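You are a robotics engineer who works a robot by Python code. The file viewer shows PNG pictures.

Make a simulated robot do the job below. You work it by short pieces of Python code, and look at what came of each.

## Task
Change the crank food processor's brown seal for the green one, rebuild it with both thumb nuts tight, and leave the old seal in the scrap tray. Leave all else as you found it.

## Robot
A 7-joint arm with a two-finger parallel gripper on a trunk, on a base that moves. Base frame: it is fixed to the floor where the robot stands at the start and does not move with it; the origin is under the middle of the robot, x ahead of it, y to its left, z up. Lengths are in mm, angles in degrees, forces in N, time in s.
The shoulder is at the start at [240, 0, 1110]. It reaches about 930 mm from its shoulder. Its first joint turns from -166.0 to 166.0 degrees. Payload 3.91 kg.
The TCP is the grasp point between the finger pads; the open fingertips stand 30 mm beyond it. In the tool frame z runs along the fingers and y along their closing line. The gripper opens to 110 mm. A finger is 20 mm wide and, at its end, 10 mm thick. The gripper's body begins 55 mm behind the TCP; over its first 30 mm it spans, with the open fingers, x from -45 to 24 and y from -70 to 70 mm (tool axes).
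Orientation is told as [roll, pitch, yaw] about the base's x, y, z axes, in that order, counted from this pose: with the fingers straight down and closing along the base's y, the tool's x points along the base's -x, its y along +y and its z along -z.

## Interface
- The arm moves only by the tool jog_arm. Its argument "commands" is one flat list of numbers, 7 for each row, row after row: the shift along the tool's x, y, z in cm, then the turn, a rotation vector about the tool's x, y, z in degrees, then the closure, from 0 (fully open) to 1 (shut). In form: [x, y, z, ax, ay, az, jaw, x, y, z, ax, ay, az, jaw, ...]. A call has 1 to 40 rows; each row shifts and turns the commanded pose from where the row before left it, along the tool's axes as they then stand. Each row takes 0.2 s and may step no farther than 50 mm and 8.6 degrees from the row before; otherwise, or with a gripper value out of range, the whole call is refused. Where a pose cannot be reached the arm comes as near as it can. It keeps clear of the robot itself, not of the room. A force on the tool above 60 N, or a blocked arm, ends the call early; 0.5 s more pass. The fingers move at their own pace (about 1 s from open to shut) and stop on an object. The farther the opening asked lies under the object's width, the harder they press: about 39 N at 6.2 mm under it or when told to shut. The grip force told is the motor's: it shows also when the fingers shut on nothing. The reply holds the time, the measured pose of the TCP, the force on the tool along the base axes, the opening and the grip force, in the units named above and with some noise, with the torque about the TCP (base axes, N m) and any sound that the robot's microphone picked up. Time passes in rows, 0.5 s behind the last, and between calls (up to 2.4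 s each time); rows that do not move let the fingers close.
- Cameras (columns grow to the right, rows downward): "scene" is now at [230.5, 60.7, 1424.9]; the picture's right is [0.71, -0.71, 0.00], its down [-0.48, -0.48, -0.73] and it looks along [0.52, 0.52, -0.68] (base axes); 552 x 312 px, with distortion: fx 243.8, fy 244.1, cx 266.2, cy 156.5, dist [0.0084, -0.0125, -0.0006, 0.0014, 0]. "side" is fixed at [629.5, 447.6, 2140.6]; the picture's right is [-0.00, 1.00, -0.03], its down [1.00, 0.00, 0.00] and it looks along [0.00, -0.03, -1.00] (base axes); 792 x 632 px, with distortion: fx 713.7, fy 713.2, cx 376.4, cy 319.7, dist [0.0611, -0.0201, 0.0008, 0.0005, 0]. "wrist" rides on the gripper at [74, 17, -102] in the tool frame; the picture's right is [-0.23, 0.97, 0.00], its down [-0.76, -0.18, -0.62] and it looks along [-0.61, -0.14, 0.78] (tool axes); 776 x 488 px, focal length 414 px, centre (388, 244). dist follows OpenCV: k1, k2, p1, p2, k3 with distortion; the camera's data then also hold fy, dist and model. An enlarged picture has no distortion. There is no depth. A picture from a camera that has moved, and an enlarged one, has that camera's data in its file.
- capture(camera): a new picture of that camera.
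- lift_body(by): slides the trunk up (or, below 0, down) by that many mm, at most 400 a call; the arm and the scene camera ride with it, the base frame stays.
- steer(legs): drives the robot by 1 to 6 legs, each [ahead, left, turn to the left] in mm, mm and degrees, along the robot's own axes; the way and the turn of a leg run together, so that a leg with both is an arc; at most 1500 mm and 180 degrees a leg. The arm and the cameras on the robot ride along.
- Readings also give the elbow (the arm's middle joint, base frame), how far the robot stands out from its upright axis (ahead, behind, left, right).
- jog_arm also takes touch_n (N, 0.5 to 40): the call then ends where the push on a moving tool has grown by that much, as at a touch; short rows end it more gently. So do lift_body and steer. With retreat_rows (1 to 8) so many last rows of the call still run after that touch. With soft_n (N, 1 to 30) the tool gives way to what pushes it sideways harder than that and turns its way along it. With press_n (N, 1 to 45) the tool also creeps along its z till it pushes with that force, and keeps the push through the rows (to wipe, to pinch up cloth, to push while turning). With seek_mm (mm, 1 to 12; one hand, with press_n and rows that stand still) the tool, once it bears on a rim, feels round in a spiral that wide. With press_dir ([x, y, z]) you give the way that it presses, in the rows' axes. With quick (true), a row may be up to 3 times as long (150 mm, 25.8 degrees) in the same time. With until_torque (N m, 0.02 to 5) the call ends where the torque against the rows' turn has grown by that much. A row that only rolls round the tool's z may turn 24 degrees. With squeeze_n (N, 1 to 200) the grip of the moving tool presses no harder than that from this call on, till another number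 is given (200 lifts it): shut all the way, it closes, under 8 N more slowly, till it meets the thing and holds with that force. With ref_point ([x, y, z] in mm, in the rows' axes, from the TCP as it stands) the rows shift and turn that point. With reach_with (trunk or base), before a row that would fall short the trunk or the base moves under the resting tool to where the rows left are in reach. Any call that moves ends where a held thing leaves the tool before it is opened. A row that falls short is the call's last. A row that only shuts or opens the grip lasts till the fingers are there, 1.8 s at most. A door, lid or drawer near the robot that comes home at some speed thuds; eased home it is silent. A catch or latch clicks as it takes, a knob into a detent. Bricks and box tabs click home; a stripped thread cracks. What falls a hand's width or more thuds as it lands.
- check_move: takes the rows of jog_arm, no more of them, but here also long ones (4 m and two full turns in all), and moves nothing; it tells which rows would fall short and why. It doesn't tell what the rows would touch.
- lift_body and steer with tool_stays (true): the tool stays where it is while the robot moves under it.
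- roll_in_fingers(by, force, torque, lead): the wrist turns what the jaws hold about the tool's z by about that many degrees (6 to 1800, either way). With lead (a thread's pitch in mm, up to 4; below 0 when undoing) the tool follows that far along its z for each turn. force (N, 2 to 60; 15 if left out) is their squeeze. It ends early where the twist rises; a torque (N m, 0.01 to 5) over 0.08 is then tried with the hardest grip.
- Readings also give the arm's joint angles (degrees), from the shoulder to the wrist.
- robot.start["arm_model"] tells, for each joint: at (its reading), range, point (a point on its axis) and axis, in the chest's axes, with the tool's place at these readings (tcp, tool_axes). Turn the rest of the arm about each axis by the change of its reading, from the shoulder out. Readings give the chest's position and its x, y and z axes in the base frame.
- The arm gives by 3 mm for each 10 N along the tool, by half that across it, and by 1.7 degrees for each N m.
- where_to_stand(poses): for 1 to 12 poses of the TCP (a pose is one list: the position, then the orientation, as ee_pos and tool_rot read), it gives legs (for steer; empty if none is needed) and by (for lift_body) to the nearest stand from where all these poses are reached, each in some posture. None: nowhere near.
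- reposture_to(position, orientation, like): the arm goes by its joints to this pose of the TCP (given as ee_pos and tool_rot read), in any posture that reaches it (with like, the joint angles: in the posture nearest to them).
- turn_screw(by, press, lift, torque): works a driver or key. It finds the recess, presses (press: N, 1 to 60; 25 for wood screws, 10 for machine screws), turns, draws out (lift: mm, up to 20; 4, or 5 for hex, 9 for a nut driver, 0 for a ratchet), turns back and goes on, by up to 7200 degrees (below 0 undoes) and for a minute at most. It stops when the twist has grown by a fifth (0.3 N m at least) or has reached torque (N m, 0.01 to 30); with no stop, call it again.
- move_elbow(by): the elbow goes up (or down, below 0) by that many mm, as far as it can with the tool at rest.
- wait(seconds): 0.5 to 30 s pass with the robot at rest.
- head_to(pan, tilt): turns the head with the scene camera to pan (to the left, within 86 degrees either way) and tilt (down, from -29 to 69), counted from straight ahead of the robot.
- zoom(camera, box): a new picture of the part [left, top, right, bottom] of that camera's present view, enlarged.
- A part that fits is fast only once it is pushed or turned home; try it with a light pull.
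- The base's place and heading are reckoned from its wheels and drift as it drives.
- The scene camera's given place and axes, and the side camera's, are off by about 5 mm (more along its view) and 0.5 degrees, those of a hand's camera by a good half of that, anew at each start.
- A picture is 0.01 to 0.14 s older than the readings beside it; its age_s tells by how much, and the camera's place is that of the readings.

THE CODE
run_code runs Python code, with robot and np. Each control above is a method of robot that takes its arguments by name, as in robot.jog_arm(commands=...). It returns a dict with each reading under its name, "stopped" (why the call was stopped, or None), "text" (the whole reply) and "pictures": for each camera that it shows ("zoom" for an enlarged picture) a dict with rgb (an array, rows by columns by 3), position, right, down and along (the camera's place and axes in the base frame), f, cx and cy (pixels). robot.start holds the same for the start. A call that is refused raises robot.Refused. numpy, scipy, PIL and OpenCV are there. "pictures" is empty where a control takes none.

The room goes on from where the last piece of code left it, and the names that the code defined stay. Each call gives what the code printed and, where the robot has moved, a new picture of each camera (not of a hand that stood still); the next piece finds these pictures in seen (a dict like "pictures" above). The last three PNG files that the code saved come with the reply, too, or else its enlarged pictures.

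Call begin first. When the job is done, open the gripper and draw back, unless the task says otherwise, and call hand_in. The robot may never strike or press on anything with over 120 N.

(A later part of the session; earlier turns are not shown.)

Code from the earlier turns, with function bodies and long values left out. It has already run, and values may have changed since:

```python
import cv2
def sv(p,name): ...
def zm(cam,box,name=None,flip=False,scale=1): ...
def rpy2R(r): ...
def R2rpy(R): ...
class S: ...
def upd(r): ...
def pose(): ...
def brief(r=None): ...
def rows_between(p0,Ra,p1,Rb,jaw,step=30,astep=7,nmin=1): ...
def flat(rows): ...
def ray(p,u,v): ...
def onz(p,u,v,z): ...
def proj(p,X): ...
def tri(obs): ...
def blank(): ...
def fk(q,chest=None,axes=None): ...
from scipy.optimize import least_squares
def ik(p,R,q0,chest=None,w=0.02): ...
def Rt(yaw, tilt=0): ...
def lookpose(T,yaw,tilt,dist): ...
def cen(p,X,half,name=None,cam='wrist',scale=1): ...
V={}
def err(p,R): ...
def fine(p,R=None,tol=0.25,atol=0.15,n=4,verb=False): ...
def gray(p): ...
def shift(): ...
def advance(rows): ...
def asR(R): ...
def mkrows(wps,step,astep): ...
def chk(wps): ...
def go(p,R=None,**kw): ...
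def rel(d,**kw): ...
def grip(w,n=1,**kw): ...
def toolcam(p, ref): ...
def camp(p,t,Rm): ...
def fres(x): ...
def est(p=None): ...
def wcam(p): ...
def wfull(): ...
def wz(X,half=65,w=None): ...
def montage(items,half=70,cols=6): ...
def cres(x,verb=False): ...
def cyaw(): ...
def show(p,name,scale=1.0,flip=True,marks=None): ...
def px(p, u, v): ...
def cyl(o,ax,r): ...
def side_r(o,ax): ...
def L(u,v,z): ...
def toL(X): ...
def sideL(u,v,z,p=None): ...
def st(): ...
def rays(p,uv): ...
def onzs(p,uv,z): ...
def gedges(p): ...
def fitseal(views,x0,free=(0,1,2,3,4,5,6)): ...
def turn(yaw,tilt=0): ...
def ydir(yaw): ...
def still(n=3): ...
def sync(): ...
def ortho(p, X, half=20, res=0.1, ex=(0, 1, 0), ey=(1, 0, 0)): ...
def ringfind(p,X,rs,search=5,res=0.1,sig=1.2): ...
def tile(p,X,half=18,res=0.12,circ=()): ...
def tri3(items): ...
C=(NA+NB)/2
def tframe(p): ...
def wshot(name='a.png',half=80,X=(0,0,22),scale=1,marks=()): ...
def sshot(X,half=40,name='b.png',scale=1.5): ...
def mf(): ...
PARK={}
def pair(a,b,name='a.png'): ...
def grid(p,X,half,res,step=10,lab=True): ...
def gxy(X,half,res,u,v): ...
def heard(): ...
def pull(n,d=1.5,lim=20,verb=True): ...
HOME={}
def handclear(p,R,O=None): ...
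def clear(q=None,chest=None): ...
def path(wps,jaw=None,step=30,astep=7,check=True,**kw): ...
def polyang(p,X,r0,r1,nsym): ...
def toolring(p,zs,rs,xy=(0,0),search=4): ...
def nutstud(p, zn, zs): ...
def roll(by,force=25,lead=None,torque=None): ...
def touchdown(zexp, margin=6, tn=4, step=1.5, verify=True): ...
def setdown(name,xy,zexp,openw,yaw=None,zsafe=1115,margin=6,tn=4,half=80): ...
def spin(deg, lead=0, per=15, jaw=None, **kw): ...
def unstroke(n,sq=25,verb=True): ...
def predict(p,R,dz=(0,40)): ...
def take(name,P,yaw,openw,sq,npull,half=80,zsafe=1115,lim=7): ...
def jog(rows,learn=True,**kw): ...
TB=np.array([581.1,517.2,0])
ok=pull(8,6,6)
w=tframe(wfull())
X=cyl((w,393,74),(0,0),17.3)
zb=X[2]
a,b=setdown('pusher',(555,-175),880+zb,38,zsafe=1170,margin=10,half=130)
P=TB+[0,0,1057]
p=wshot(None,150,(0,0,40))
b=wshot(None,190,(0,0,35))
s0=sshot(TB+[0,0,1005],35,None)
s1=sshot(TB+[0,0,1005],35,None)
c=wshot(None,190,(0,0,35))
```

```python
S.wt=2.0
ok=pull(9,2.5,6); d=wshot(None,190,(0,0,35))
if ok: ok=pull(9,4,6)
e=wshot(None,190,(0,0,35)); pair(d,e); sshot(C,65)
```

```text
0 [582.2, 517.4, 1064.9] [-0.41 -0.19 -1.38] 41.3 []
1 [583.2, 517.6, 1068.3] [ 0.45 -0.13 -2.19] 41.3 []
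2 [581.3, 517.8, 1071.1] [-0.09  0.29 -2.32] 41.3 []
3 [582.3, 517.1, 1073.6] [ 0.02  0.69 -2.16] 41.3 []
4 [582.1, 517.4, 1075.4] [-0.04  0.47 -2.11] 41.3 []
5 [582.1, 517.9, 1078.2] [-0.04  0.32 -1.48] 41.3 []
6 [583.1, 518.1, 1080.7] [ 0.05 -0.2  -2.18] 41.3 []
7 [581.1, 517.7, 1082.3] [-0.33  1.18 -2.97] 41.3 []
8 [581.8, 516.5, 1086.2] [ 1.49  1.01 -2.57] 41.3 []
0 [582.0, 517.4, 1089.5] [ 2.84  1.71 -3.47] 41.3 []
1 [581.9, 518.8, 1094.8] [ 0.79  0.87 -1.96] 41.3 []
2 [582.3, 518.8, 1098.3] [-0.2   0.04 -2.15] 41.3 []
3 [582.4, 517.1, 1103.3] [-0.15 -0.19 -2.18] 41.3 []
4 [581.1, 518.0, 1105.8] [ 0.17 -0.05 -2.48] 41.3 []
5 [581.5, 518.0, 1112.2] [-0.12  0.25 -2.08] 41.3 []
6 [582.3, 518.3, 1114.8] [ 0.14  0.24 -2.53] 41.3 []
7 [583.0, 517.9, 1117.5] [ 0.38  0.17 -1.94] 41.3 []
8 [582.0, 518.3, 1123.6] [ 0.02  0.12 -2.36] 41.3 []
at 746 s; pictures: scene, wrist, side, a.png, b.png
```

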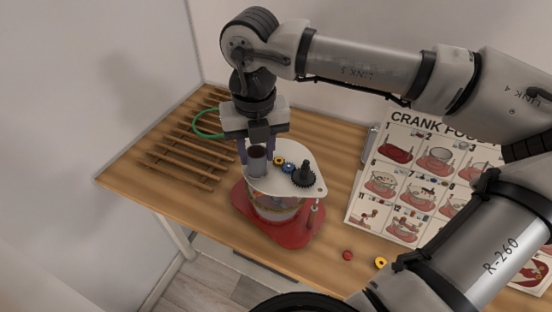

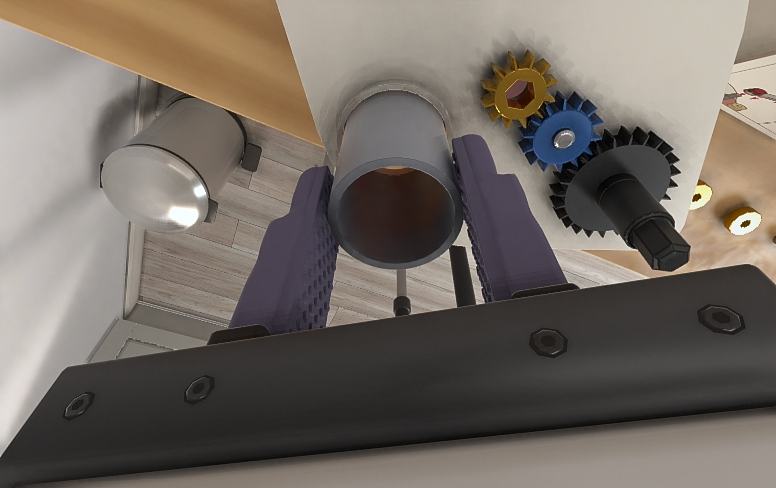

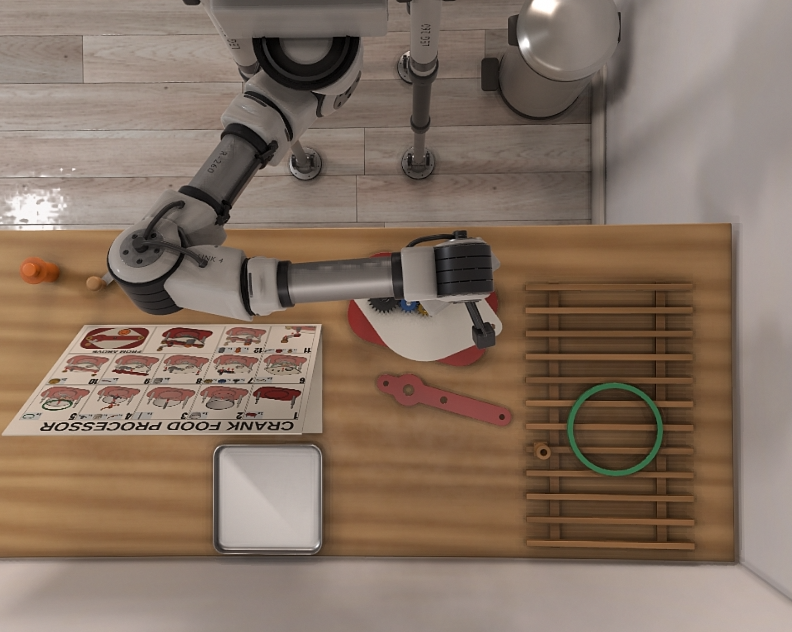

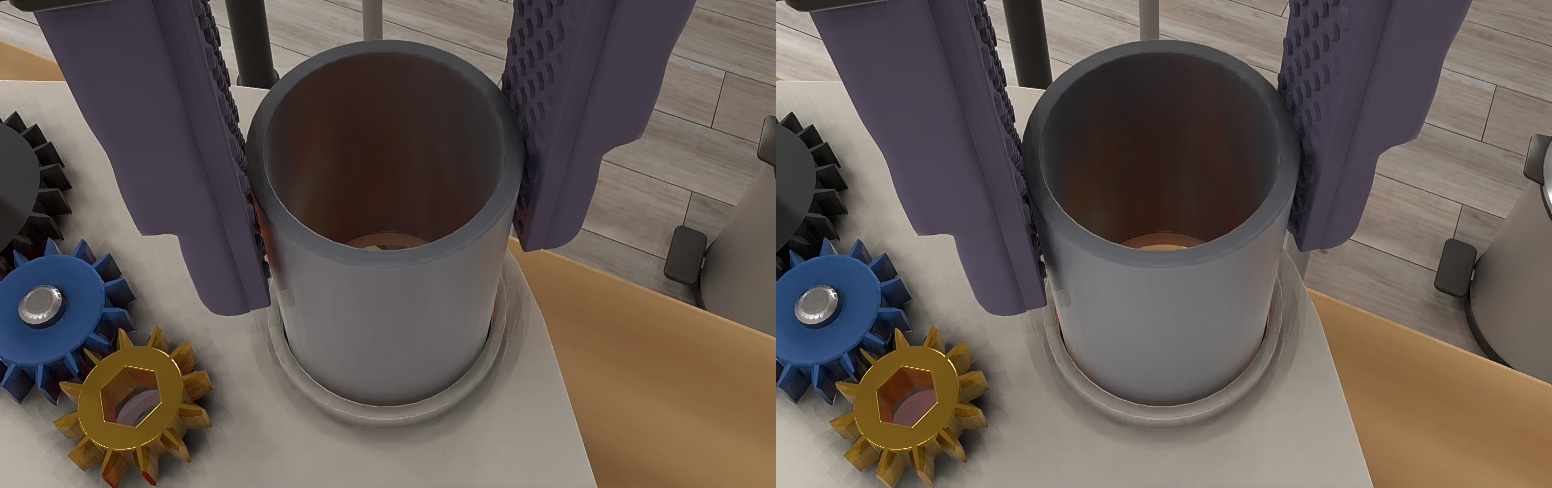

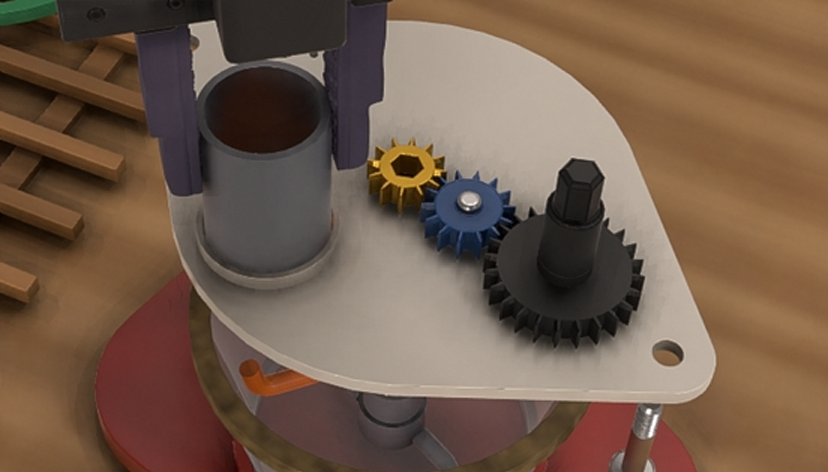

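```python
def smooth(p,vmax=14,check=True,**kw):
    p=np.array(p,float); d=p-S.cp; Ln=np.linalg.norm(d); n=max(3,int(np.ceil(Ln/vmax*1.5))); 
    if check:
        t=chk([(p,None)])
        if 'every row is in reach' not in t: raise RuntimeError(t)
    s=np.linspace(0,1,n+1); s=s*s*(3-2*s); dl=S.cR.T@d/10
    return jog([list(dl*(s[i+1]-s[i]))+[0,0,0,S.jaw] for i in range(n)],**kw)
LIDP=np.array([601.,833.,967.]); print(predict(LIDP,S.cR))
smooth([S.cp[0],S.cp[1],1130],5); smooth([601,833,1130],14); smooth([601,833,990],10); print(clear()); smooth([601,833,973],4)
m=wshot(None,190,(0,0,35)); ok=touchdown(967,5,3.5,step=1); print(ok); brief()
h=wshot(None,190,(0,0,35)); pair(m,h); sshot([640,800,910],45)
```

```text
[([132, 30], 0.0, [623.0, 472.0, 1157.0]), ([153, 65], 0.0, [621.0, 473.0, 1197.0])]
[166, 87]
STOPPED: stopped in row 10: the force on the tool changed by as much  
touch [600.0, 832.6, 968.2] [-0.48  1.46  1.34]
STOPPED: stopped in row 4: the force on the tool changed by as much a 
touch [599.9, 832.5, 968.2] [0.52 0.07 2.05]
True
t 766.7 pos [599.9, 832.5, 968.2] rot [0.1, 0.0, -142.7] F [1.9, 0.6, 0.7] M [-0.05, 0.1, 0.0] w 41.3 ff 23.7 stop None
   >> mean force: [0.12, 0.17, 0.3]
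   >> joints allow a turn about the tool's z of: [110.0, -230.0]
at 767 s; pictures: scene, wrist, side, a.png, b.png
```

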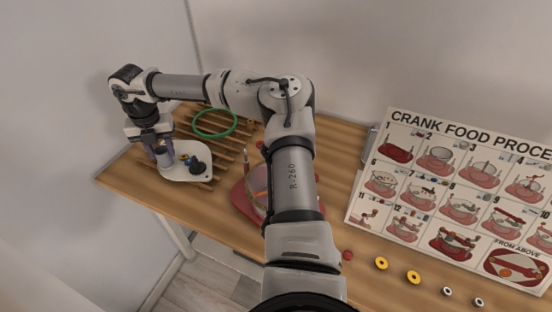

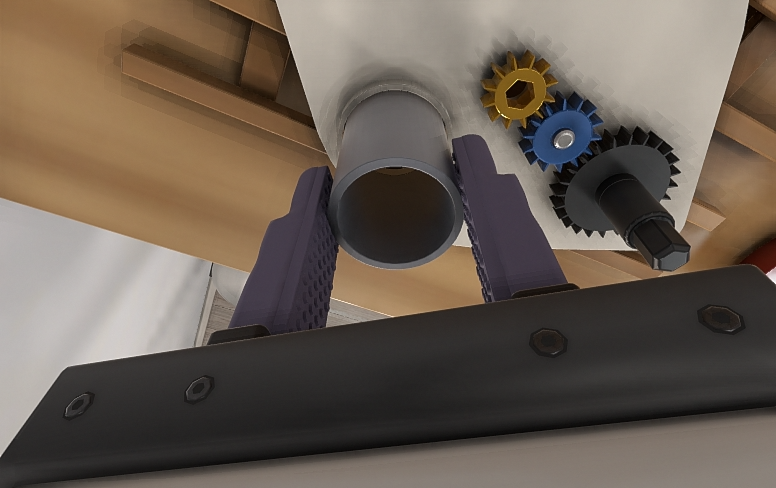

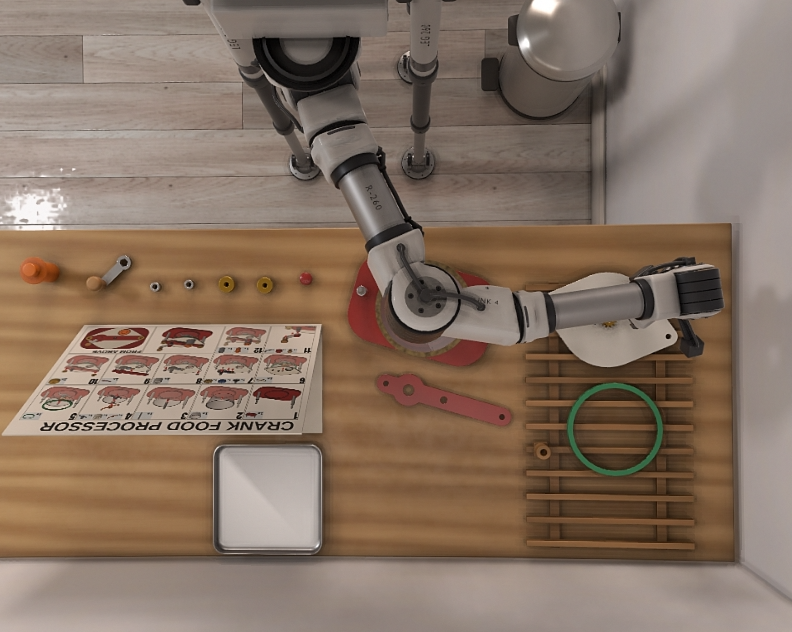

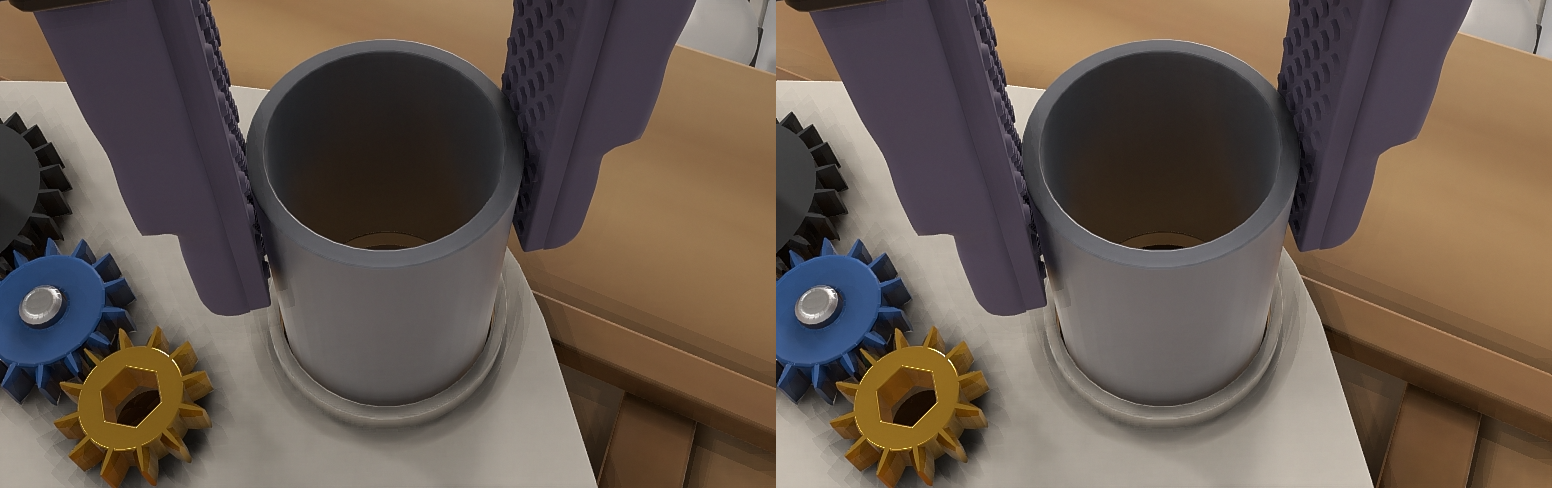

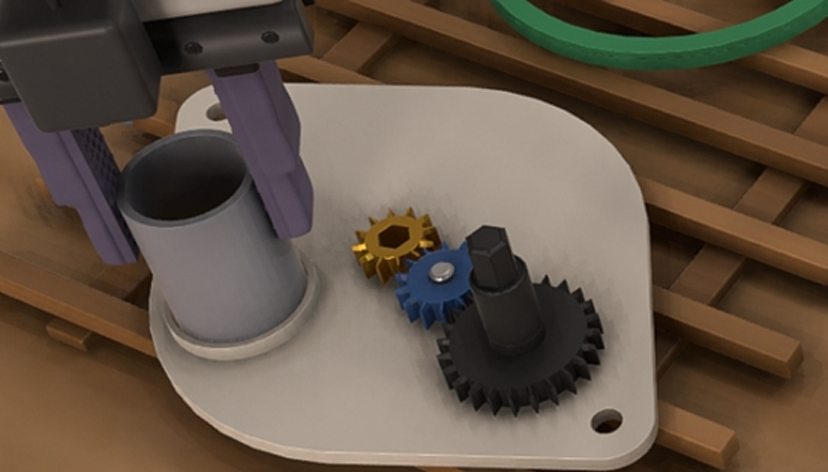

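```python
grip(58); still(2); S.wt=0; aft=wshot(None,190,(0,0,35)); PARK['lid']=dict(p=S.cp.copy(),R=S.cR.copy(),w=58,held=h,after=aft,meas=pose())
rel([0,0,35],step=6); go([S.cp[0],S.cp[1],1120]); grip(110); go([640,620,1150],Rt(-105)); go([C[0]-10,C[1]-35,1150]); still(2); BV=[wfull()]
p=wz([C[0],C[1],980],220,BV[0]); show(p,'a.png',1.6)
q=tframe(h);q2=tframe(aft); print(np.abs(cv2.phaseCorrelate(gray(h)[300:,550:],gray(aft)[300:,550:])[0]))
```

```text
[0.13 0.19]
at 776 s; pictures: scene, wrist, side, a.png
```

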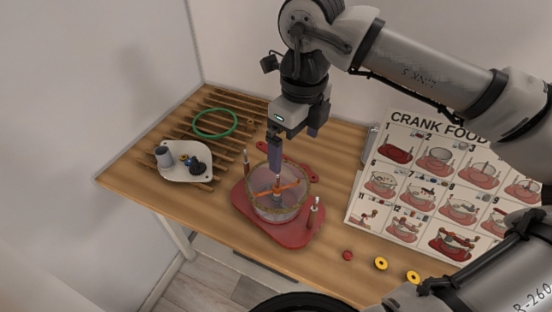

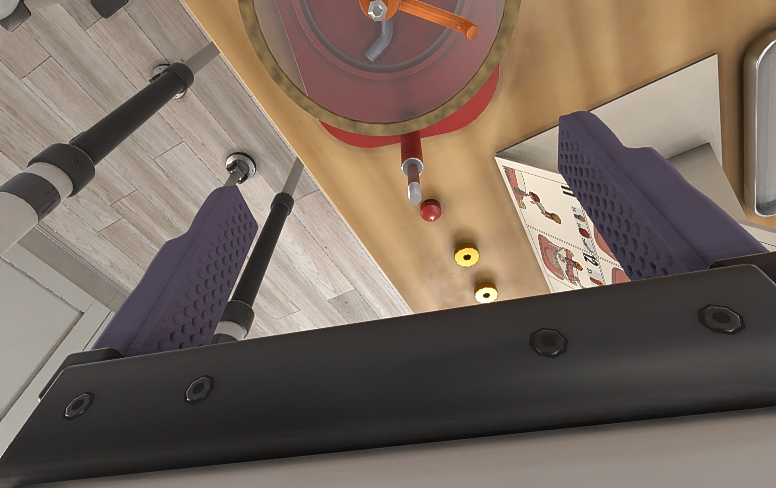

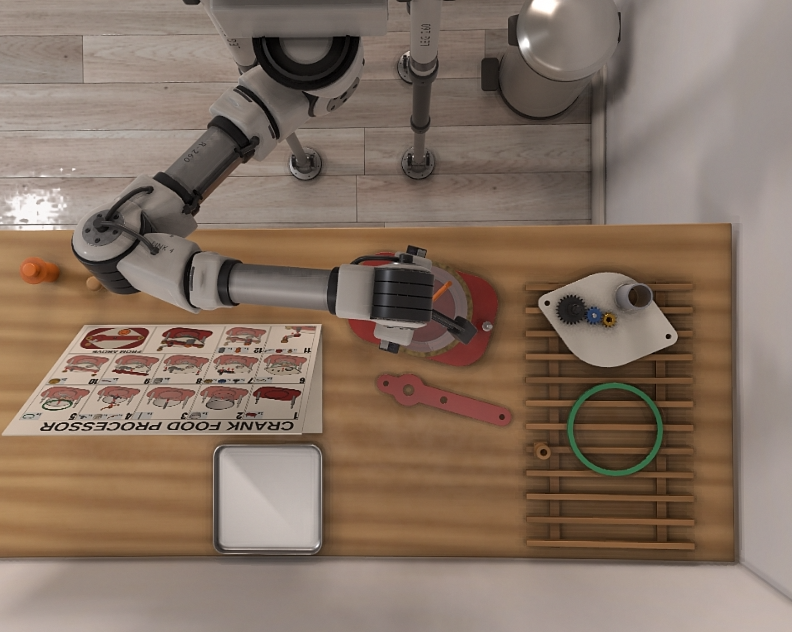

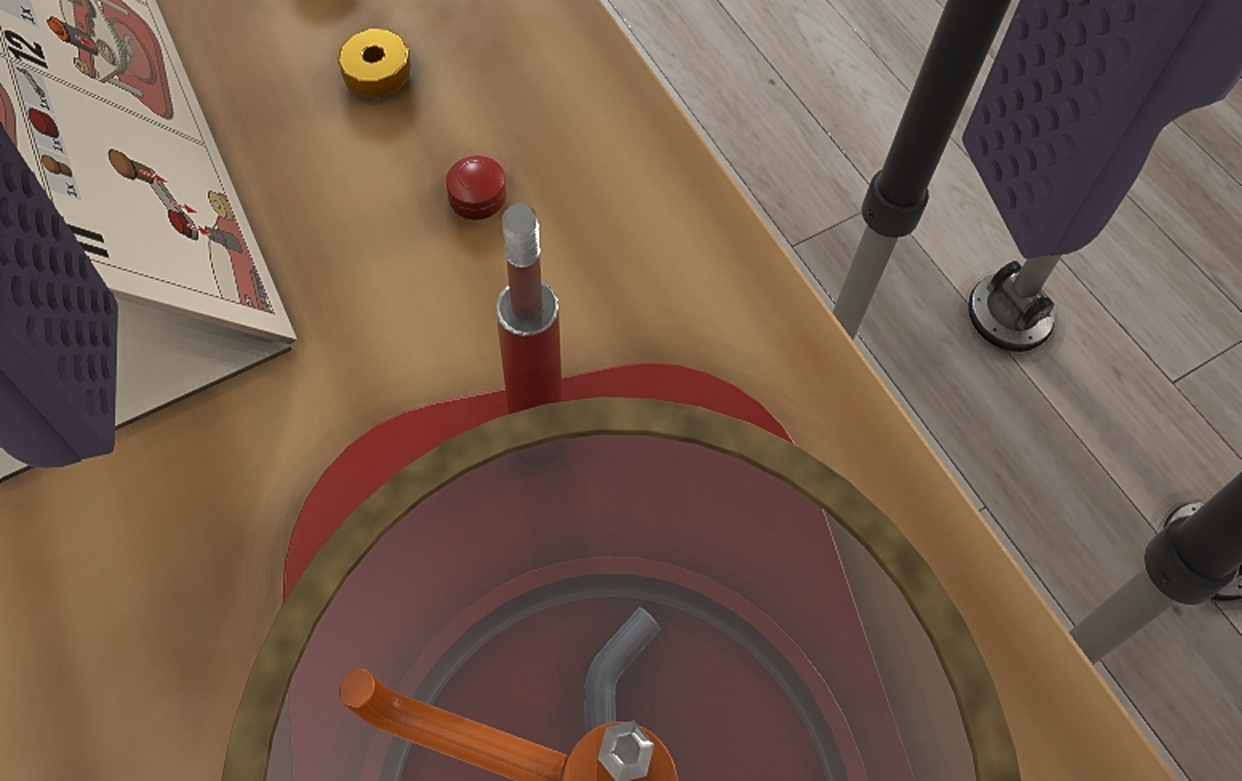

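```python
o=[];o2=[];TT=[]
for yaw,off in ((-105,(10,35)),(-200,(35,-10)),(-10,(-35,5))):
    turn(yaw); go([C[0]-off[0]*-1*0+(-S.cR[:,0]*55)[0],C[1]+(-S.cR[:,0]*55)[1],1150]); still(2); w=wfull()
    f=ringfind(w,[C[0],C[1],986.5],np.arange(77,79,.25),4,res=.25); f2=ringfind(w,[C[0],C[1],986.5],np.arange(68.5,70,.25),4,res=.25); print(f,f2); o.append((w,f[0])); o2.append((w,f2[0]))
    p=wz([C[0],C[1],1015],65,w); TT.append(grid(p,[C[0],C[1],1015],10,.05,5)); V['hex%d'%yaw]=p
print(tri3(o),tri3(o2)); sv(np.hstack(TT),'a.png')
turn(-90); go([570,280,1120]); V['open']=zm('side',[350,250,500,370],'b.png')
```

```text
(array([619.3 , 482.15, 986.5 ]), 77.5, 0.33513192081142185) (array([619.3, 482.4, 986.5]), 68.75, 0.34935400953940876)
(array([618.8 , 483.65, 986.5 ]), 78.25, 0.35223922538684993) (array([618.8 , 483.65, 986.5 ]), 69.25, 0.3170998364874199)
(array([620.3, 483.4, 986.5]), 78.0, 0.2996990075894317) (array([620.3 , 483.65, 986.5 ]), 69.0, 0.3788341029985199)
(array([619.61, 483.16, 994.02]), [0.73, 0.54, 0.79]) (array([619.59, 483.31, 992.92]), [0.67, 0.57, 0.84])
at 795 s; pictures: scene, wrist, side, a.png, b.png
```

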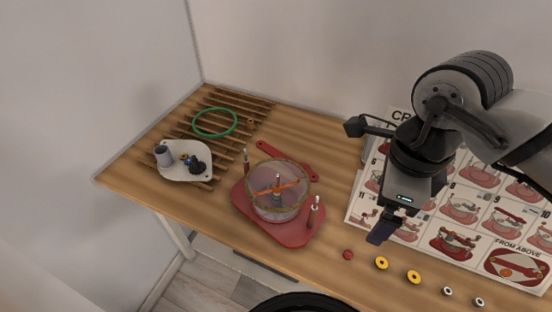

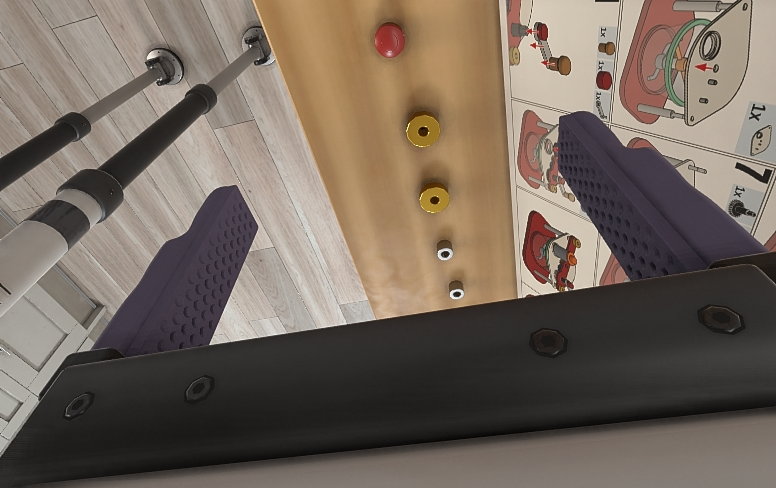

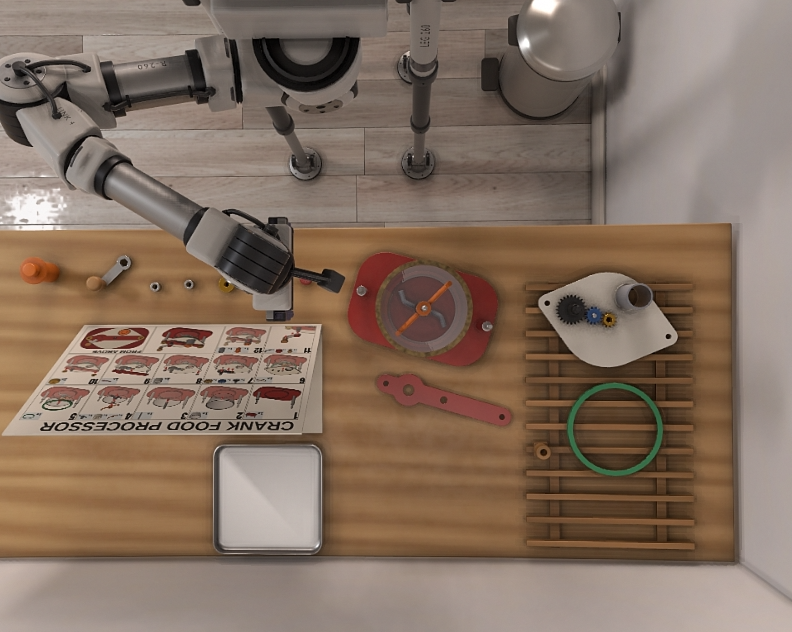

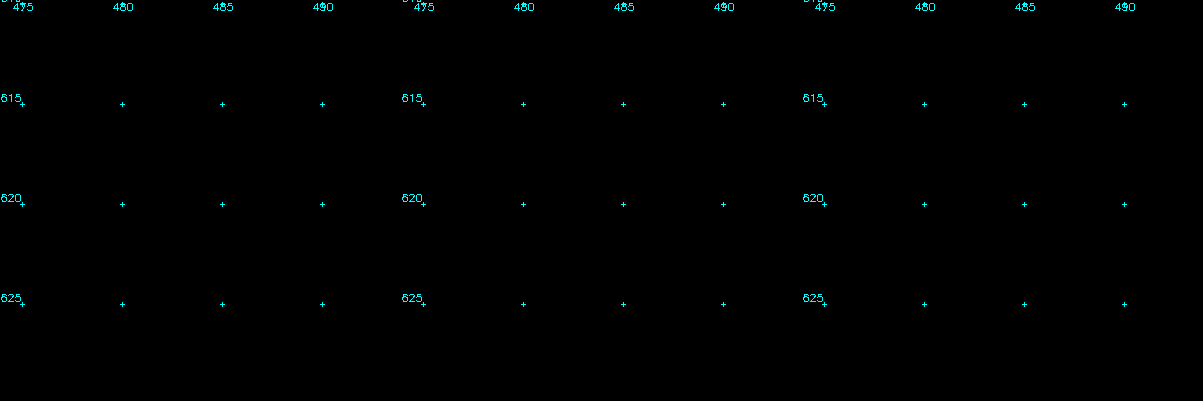

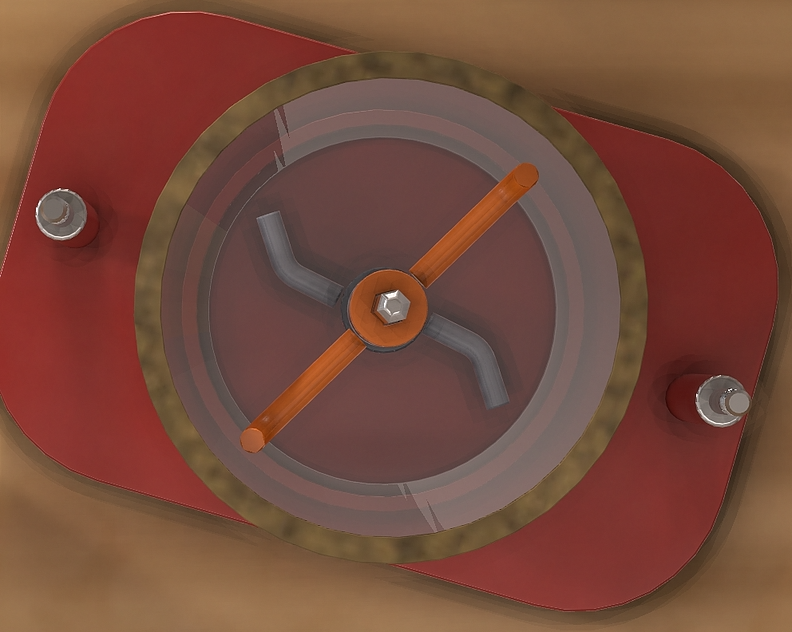

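```python
SC=np.array([619.5,483.3,986.5]); SG=np.array([SC[0]-73.4,SC[1],1010.8])
grip(24); go([SG[0],SG[1],1120],Rt(-90)); go(SG+[0,0,20],step=15); go(SG,step=3,touch_n=4); still(); brief(); a=wshot(None,90)
s0=sshot([C[0],C[1],950],55,None)
grip(0,1,squeeze_n=18); still(); brief(); b=wshot(None,90); HOME['seal']=dict(p=S.cp.copy(),R=S.cR.copy(),held=b,meas=pose(),full=wfull())
pull(6,1.5,8); c=wshot(None,90); s1=sshot([C[0],C[1],950],55,None); sv(np.hstack([s0['rgb'],s1['rgb']]),'b.png'); pair(a,c)
```

```text
t 804.3 pos [546.2, 484.8, 1011.2] rot [0.0, 0.1, -90.1] F [0.5, 0.2, -0.1] M [0.01, -0.01, 0.03] w 24.2 ff 0.1 stop None
   >> mean force: [0.01, 0.34, 0.03]
   >> joints allow a turn about the tool's z of: [170.0, -180.0]
t 806.6 pos [546.2, 484.8, 1011.1] rot [-0.1, 0.1, -90.1] F [-0.7, -0.2, -0.4] M [0.0, 0.0, 0.0] w 7.6 ff 23.3 stop None
   >> mean force: [0.08, -0.02, 0.2]
   >> joints allow a turn about the tool's z of: [170.0, -180.0]
0 [547.2, 484.8, 1012.0] [-0.37  0.11  0.03] 7.6 []
1 [545.9, 483.6, 1012.4] [-0.78 -0.21 -0.25] 7.6 []
2 [546.4, 482.6, 1014.9] [ 0.13  0.24 -0.09] 7.6 []
3 [547.3, 483.1, 1017.1] [ 0.36  0.44 -0.06] 7.6 []
4 [546.5, 482.2, 1017.2] [ 0.23 -0.09  0.  ] 7.6 []
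5 [547.1, 483.9, 1020.0] [-0.06 -0.23 -0.05] 7.6 []
at 811 s; pictures: scene, wrist, side, b.png, a.png
```

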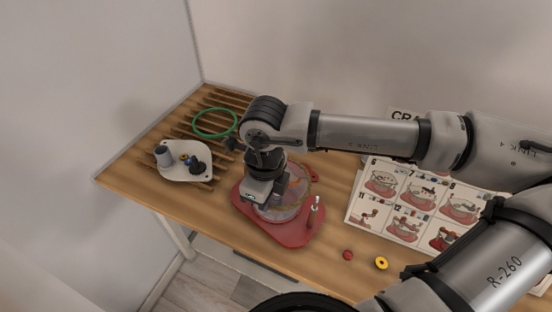

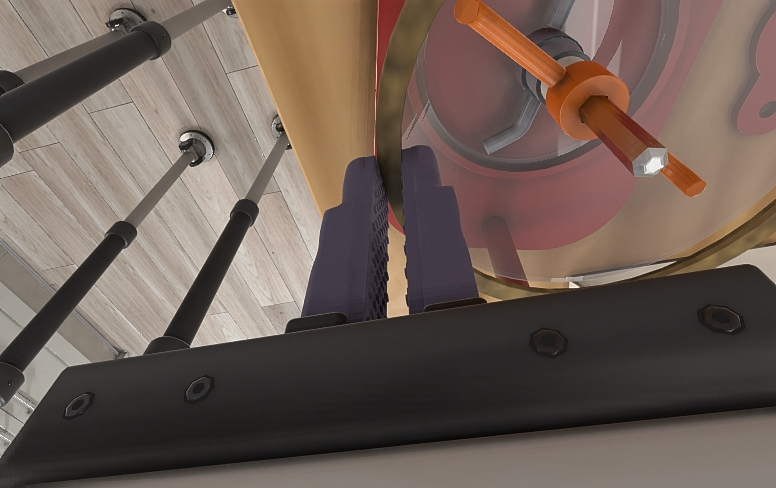

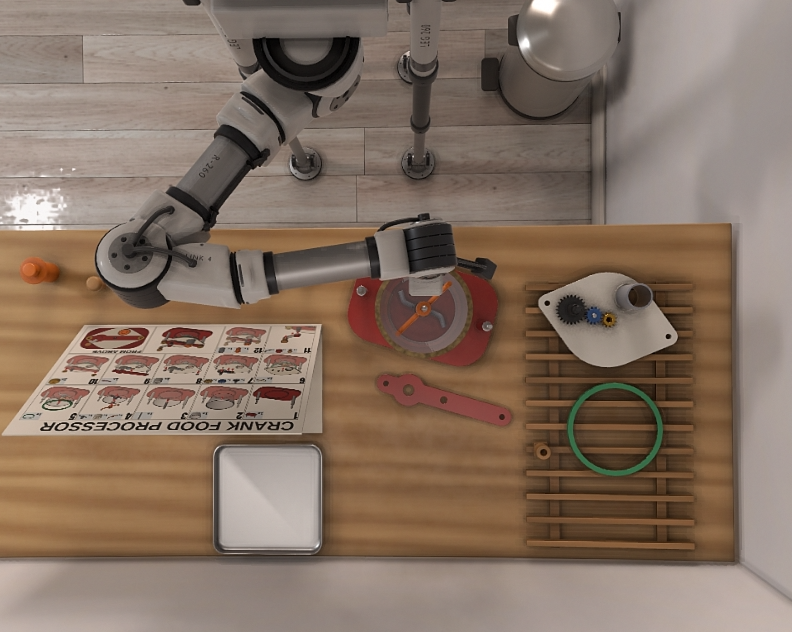

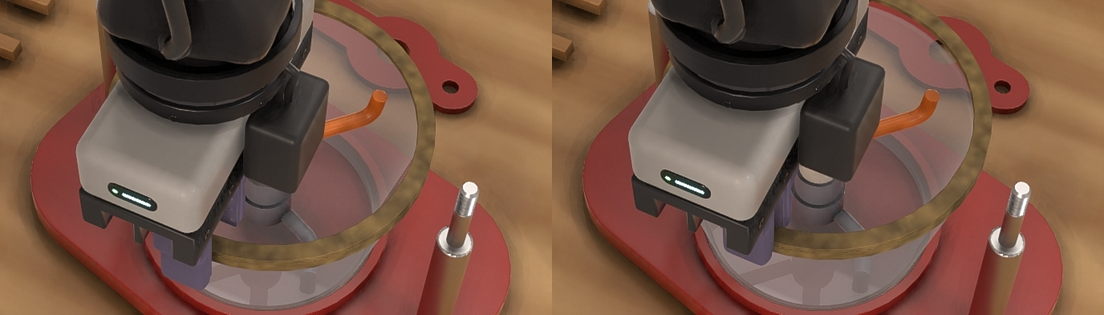

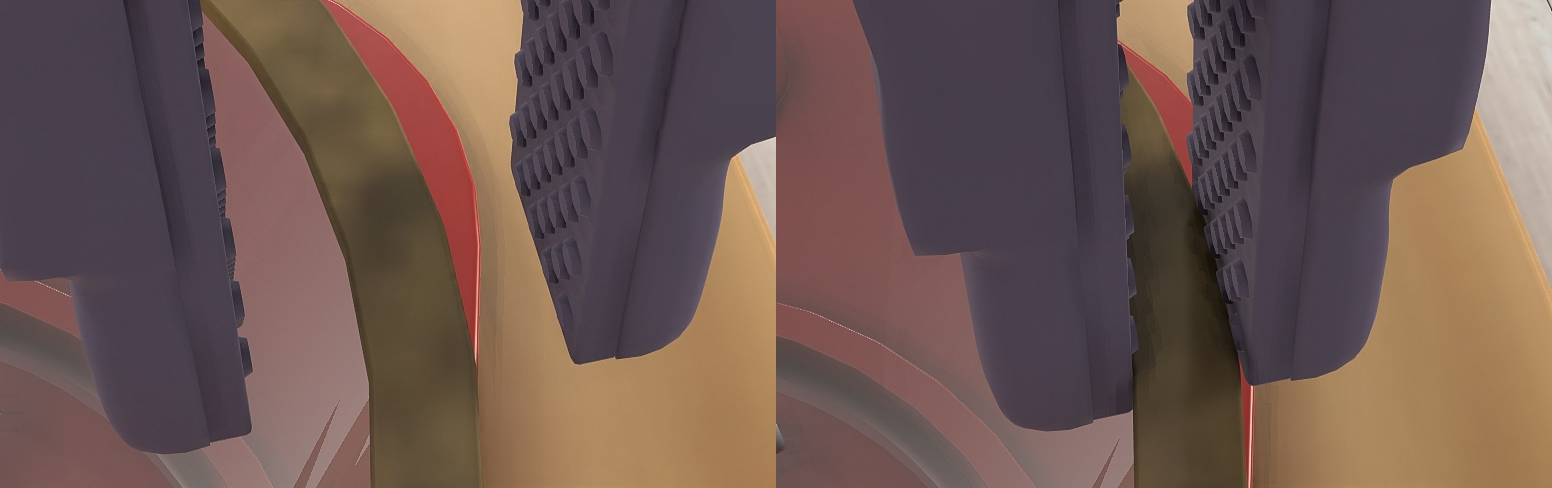

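```python
rel([0,0,20],step=4); go([S.cp[0],S.cp[1],1105],step=12); hs=sshot([C[0],C[1],1040],65,'b.png',1.2)
pr=predict(np.array([862,575,913.]),S.cR); print(pr)
assert pr[0][0][0]>25 and pr[0][0][1]>20
a,b=setdown('old',(862,575),913.5,24,zsafe=1105); st()
```

```text
[([14, 43], 0.0, [648.0, 285.0, 1156.0]), ([32, 67], 0.0, [647.0, 295.0, 1196.0])]
Traceback (most recent call last):
  File "code61", line 4, in <module>
    assert pr[0][0][0]>25 and pr[0][0][1]>20
           ^^^^^^^^^^^^^^^^^^^^^^^^^^^^^^^^^
AssertionError
at 814 s; pictures: scene, wrist, side, b.png
```

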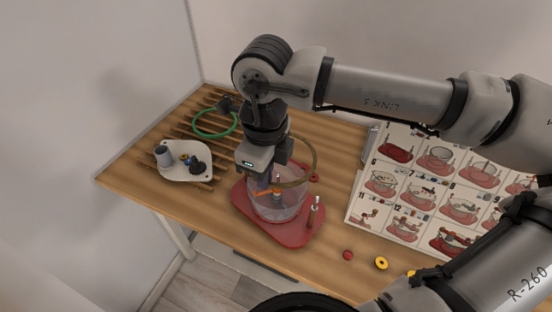

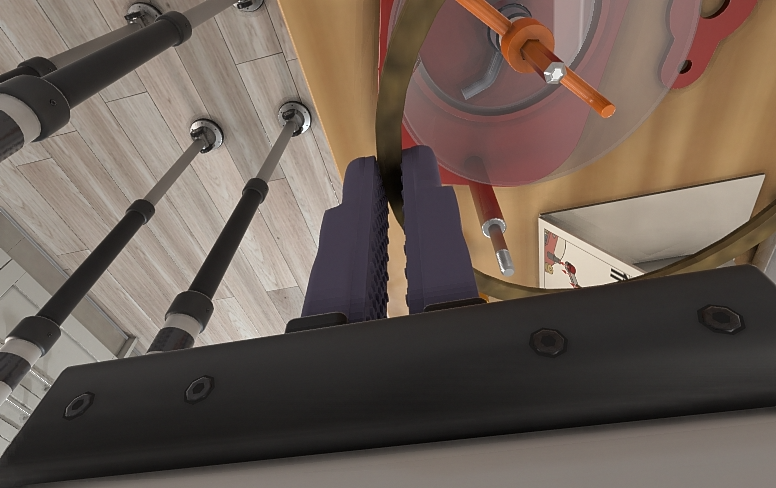

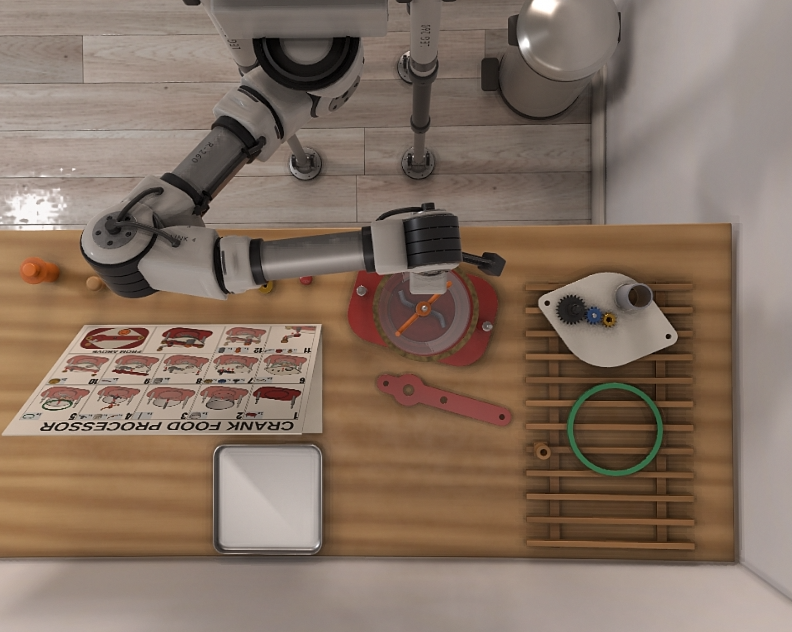

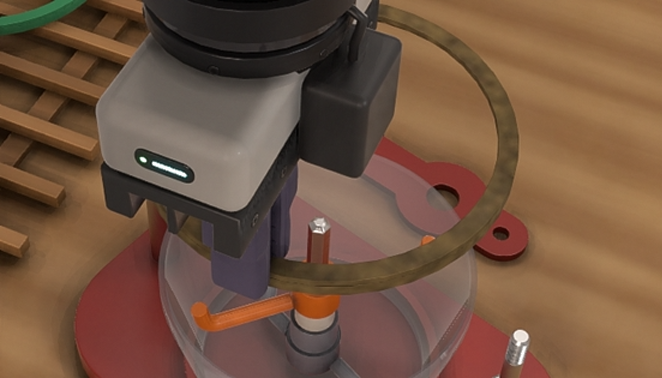

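```python
def elbow(by):
    keep=(S.cp.copy(),S.cR.copy()); r=upd(robot.move_elbow(by=by)); print('elbow',r['elbow'],r['ee_pos'],r['stopped'],clear())
go([700,600,1105]); go([862,575,1105],step=20); st()
elbow(60)
for z in (1050,1000,960,935):
    go([862,575,z],step=15); c=clear(); print(z,S.last['elbow'],c)
    if c[0]<45: elbow(50)
```

```text
t 817.8 pos [860.7, 576.8, 1106.0] rot [-0.2, 0.1, -90.1] F [-1.0, -0.6, -0.6] M [0.0, 0.01, -0.01] w 7.6 ff 23.5 stop None
   >> joints allow a turn about the tool's z of: [210.0, -140.0]
   q [11.3, 106.2, -89.1, 66.4, -75.2, 97.3, -33.6] elbow [637.5, 298.6, 1256.3] clear card/proc [107, 132]
elbow [614.2, 311.6, 1312.7] [859.0, 575.8, 1106.0] None [154, 181]
1050 [631.5, 298.2, 1268.5] [104, 143]
1000 [637.0, 298.3, 1248.1] [76, 118]
960 [642.6, 297.8, 1228.1] [55, 97]
935 [646.2, 298.9, 1215.3] [45, 84]
at 823 s; pictures: scene, wrist, side
```

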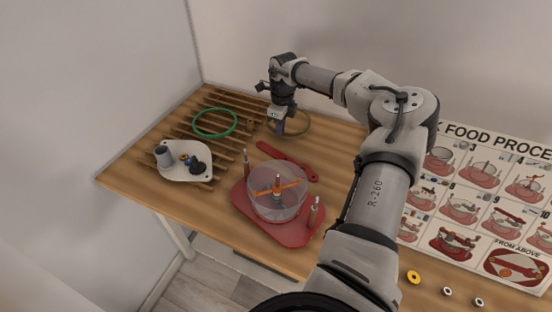

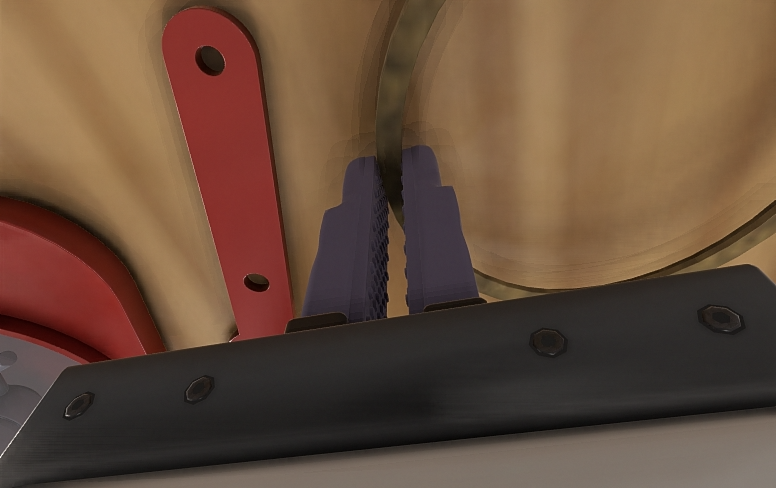

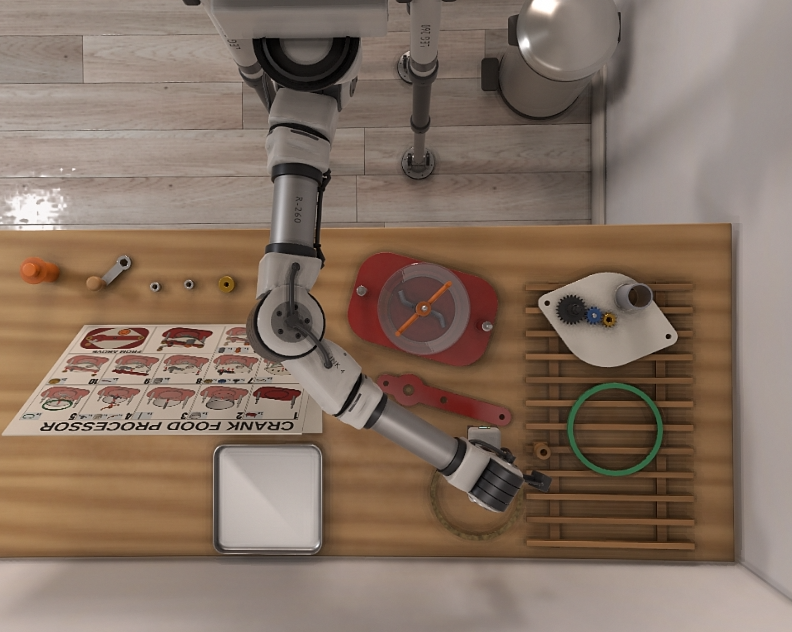

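```python
go([862,571,920],step=8); print(clear()); ok=touchdown(913.5,5); print(ok,clear())
grip(24); still(2); PARK['old']=dict(p=S.cp.copy(),R=S.cR.copy(),w=24); rel([0,0,15],step=4); go([850,590,1020],step=15)
go([790,775,1020],Rt(-90)); grip(32); GV=[]
for p,yaw in (([790,775,1000],-90),([790,775,1000],-20),([775,770,1000],-150)):
    turn(yaw); go(p); still(2); GV.append(wfull())
gs,e=fitseal(GV,[825,810,905.6,77.7,69.3,9,2.6],free=(0,1,2)); print(gs,e); st()
```

```text
[37, 77]
STOPPED: stopped in row 7: the force on the tool changed by as much a 
touch [861.0, 570.9, 913.7] [-0.9  -0.28  3.93]
True [35, 74]
[823.8  809.52 906.39  77.7   69.3    9.     2.6 ] 0.385384929661285
t 844.2 pos [773.5, 769.9, 999.5] rot [-0.1, -0.1, -150.0] F [-0.2, -0.5, -0.1] M [0.01, -0.01, 0.01] w 31.6 ff 0.1 stop None
   >> mean force: [0.08, -0.04, 0.08]
   >> joints allow a turn about the tool's z of: [140.0, -210.0]
   q [-13.1, 106.1, -109.5, 61.6, -66.4, 81.4, 40.2] elbow [618.4, 443.3, 1243.0] clear card/proc [167, 112]
at 844 s; pictures: scene, wrist, side
```

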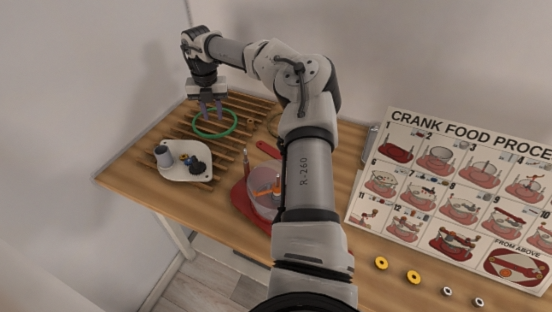

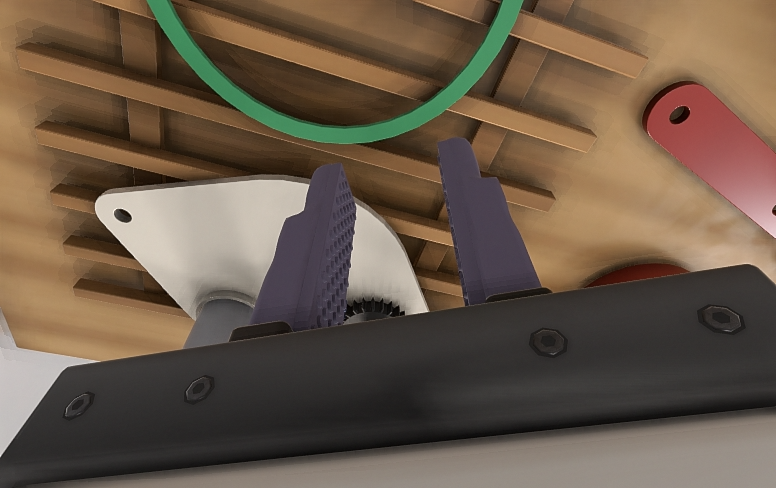

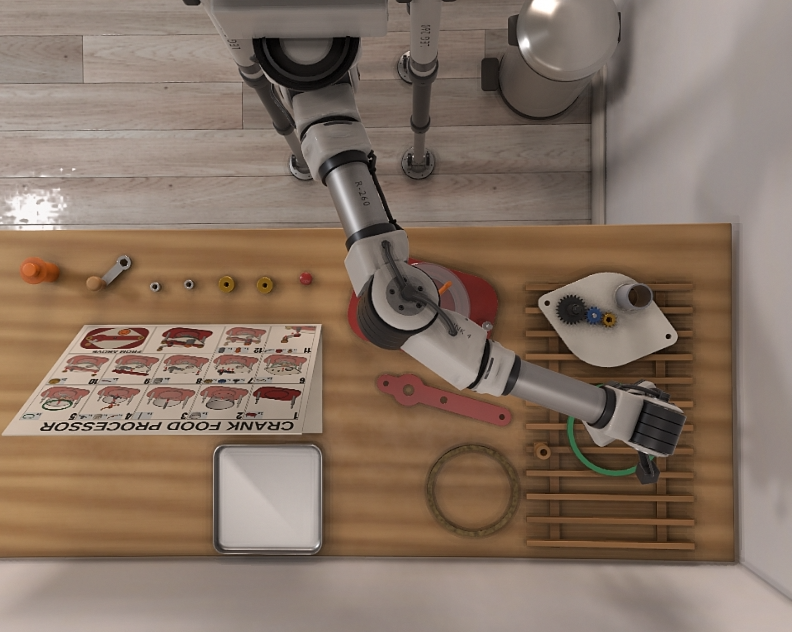

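```python
turn(-50); gp=np.array([gs[0],gs[1],930.3])-73.4*ydir(-50); grip(26)
go(gp+[0,0,25],step=15); go(gp,step=3,touch_n=4); still(); grip(0,1,squeeze_n=18); still(); brief()
rel([0,0,20],step=4); go([S.cp[0],S.cp[1],1105],step=12); turn(-90); still(2)
def fitring_tool(p,x0):
    q=tframe(p); e=gedges(q); 
    def res(x):
        n=np.array([x[3],x[4],1.]); n/=np.linalg.norm(n); c=x[:3]; o,d=rays(q,e)
        def rho(h):
            cc=c+n*h; t=((cc-o)@n)/(d@n); return np.linalg.norm(o+d*t[:,None]-cc,axis=1)
        a=np.minimum(rho(0),rho(9))-77.8; b=np.maximum(rho(0),rho(2.8))-69.1
        return np.where(np.abs(a)<np.abs(b),a,b)
    y=np.array(x0,float)
    for fs in (2,0.7,0.3): y=least_squares(res,y,loss='cauchy',f_scale=fs,x_scale=[1,1,1,.01,.01]).x
    return y,np.median(np.abs(res(y))),(np.abs(res(y))<.6).mean()
w=wfull(); ST=fitring_tool(w,[0,73.4,24,0,0]); print(ST, np.degrees(ST[0][3:]))
old=HOME['seal']['full']; im=old['rgb'].copy()
for u,v in gedges(w): cv2.circle(im,(int(round(u)),int(round(v))),0,(0,255,0),-1)
sv(cv2.resize(im[:320,330:],None,fx=2.5,fy=2.5),'a.png')
```

```text
t 855.1 pos [767.8, 761.7, 931.9] rot [0.0, 0.0, -49.8] F [-0.1, 0.4, 0.6] M [0.02, -0.02, -0.01] w 8.6 ff 22.4 stop None
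   >> mean force: [0.12, -0.22, 0.1]
   >> joints allow a turn about the tool's z of: [240.0, -110.0]
(array([-1.62, 72.98, 30.95, -0.05,  0.01]), np.float64(0.5656614509742539), np.float64(0.513978494623656)) [-2.81  0.77]
at 862 s; pictures: scene, wrist, side, a.png
```

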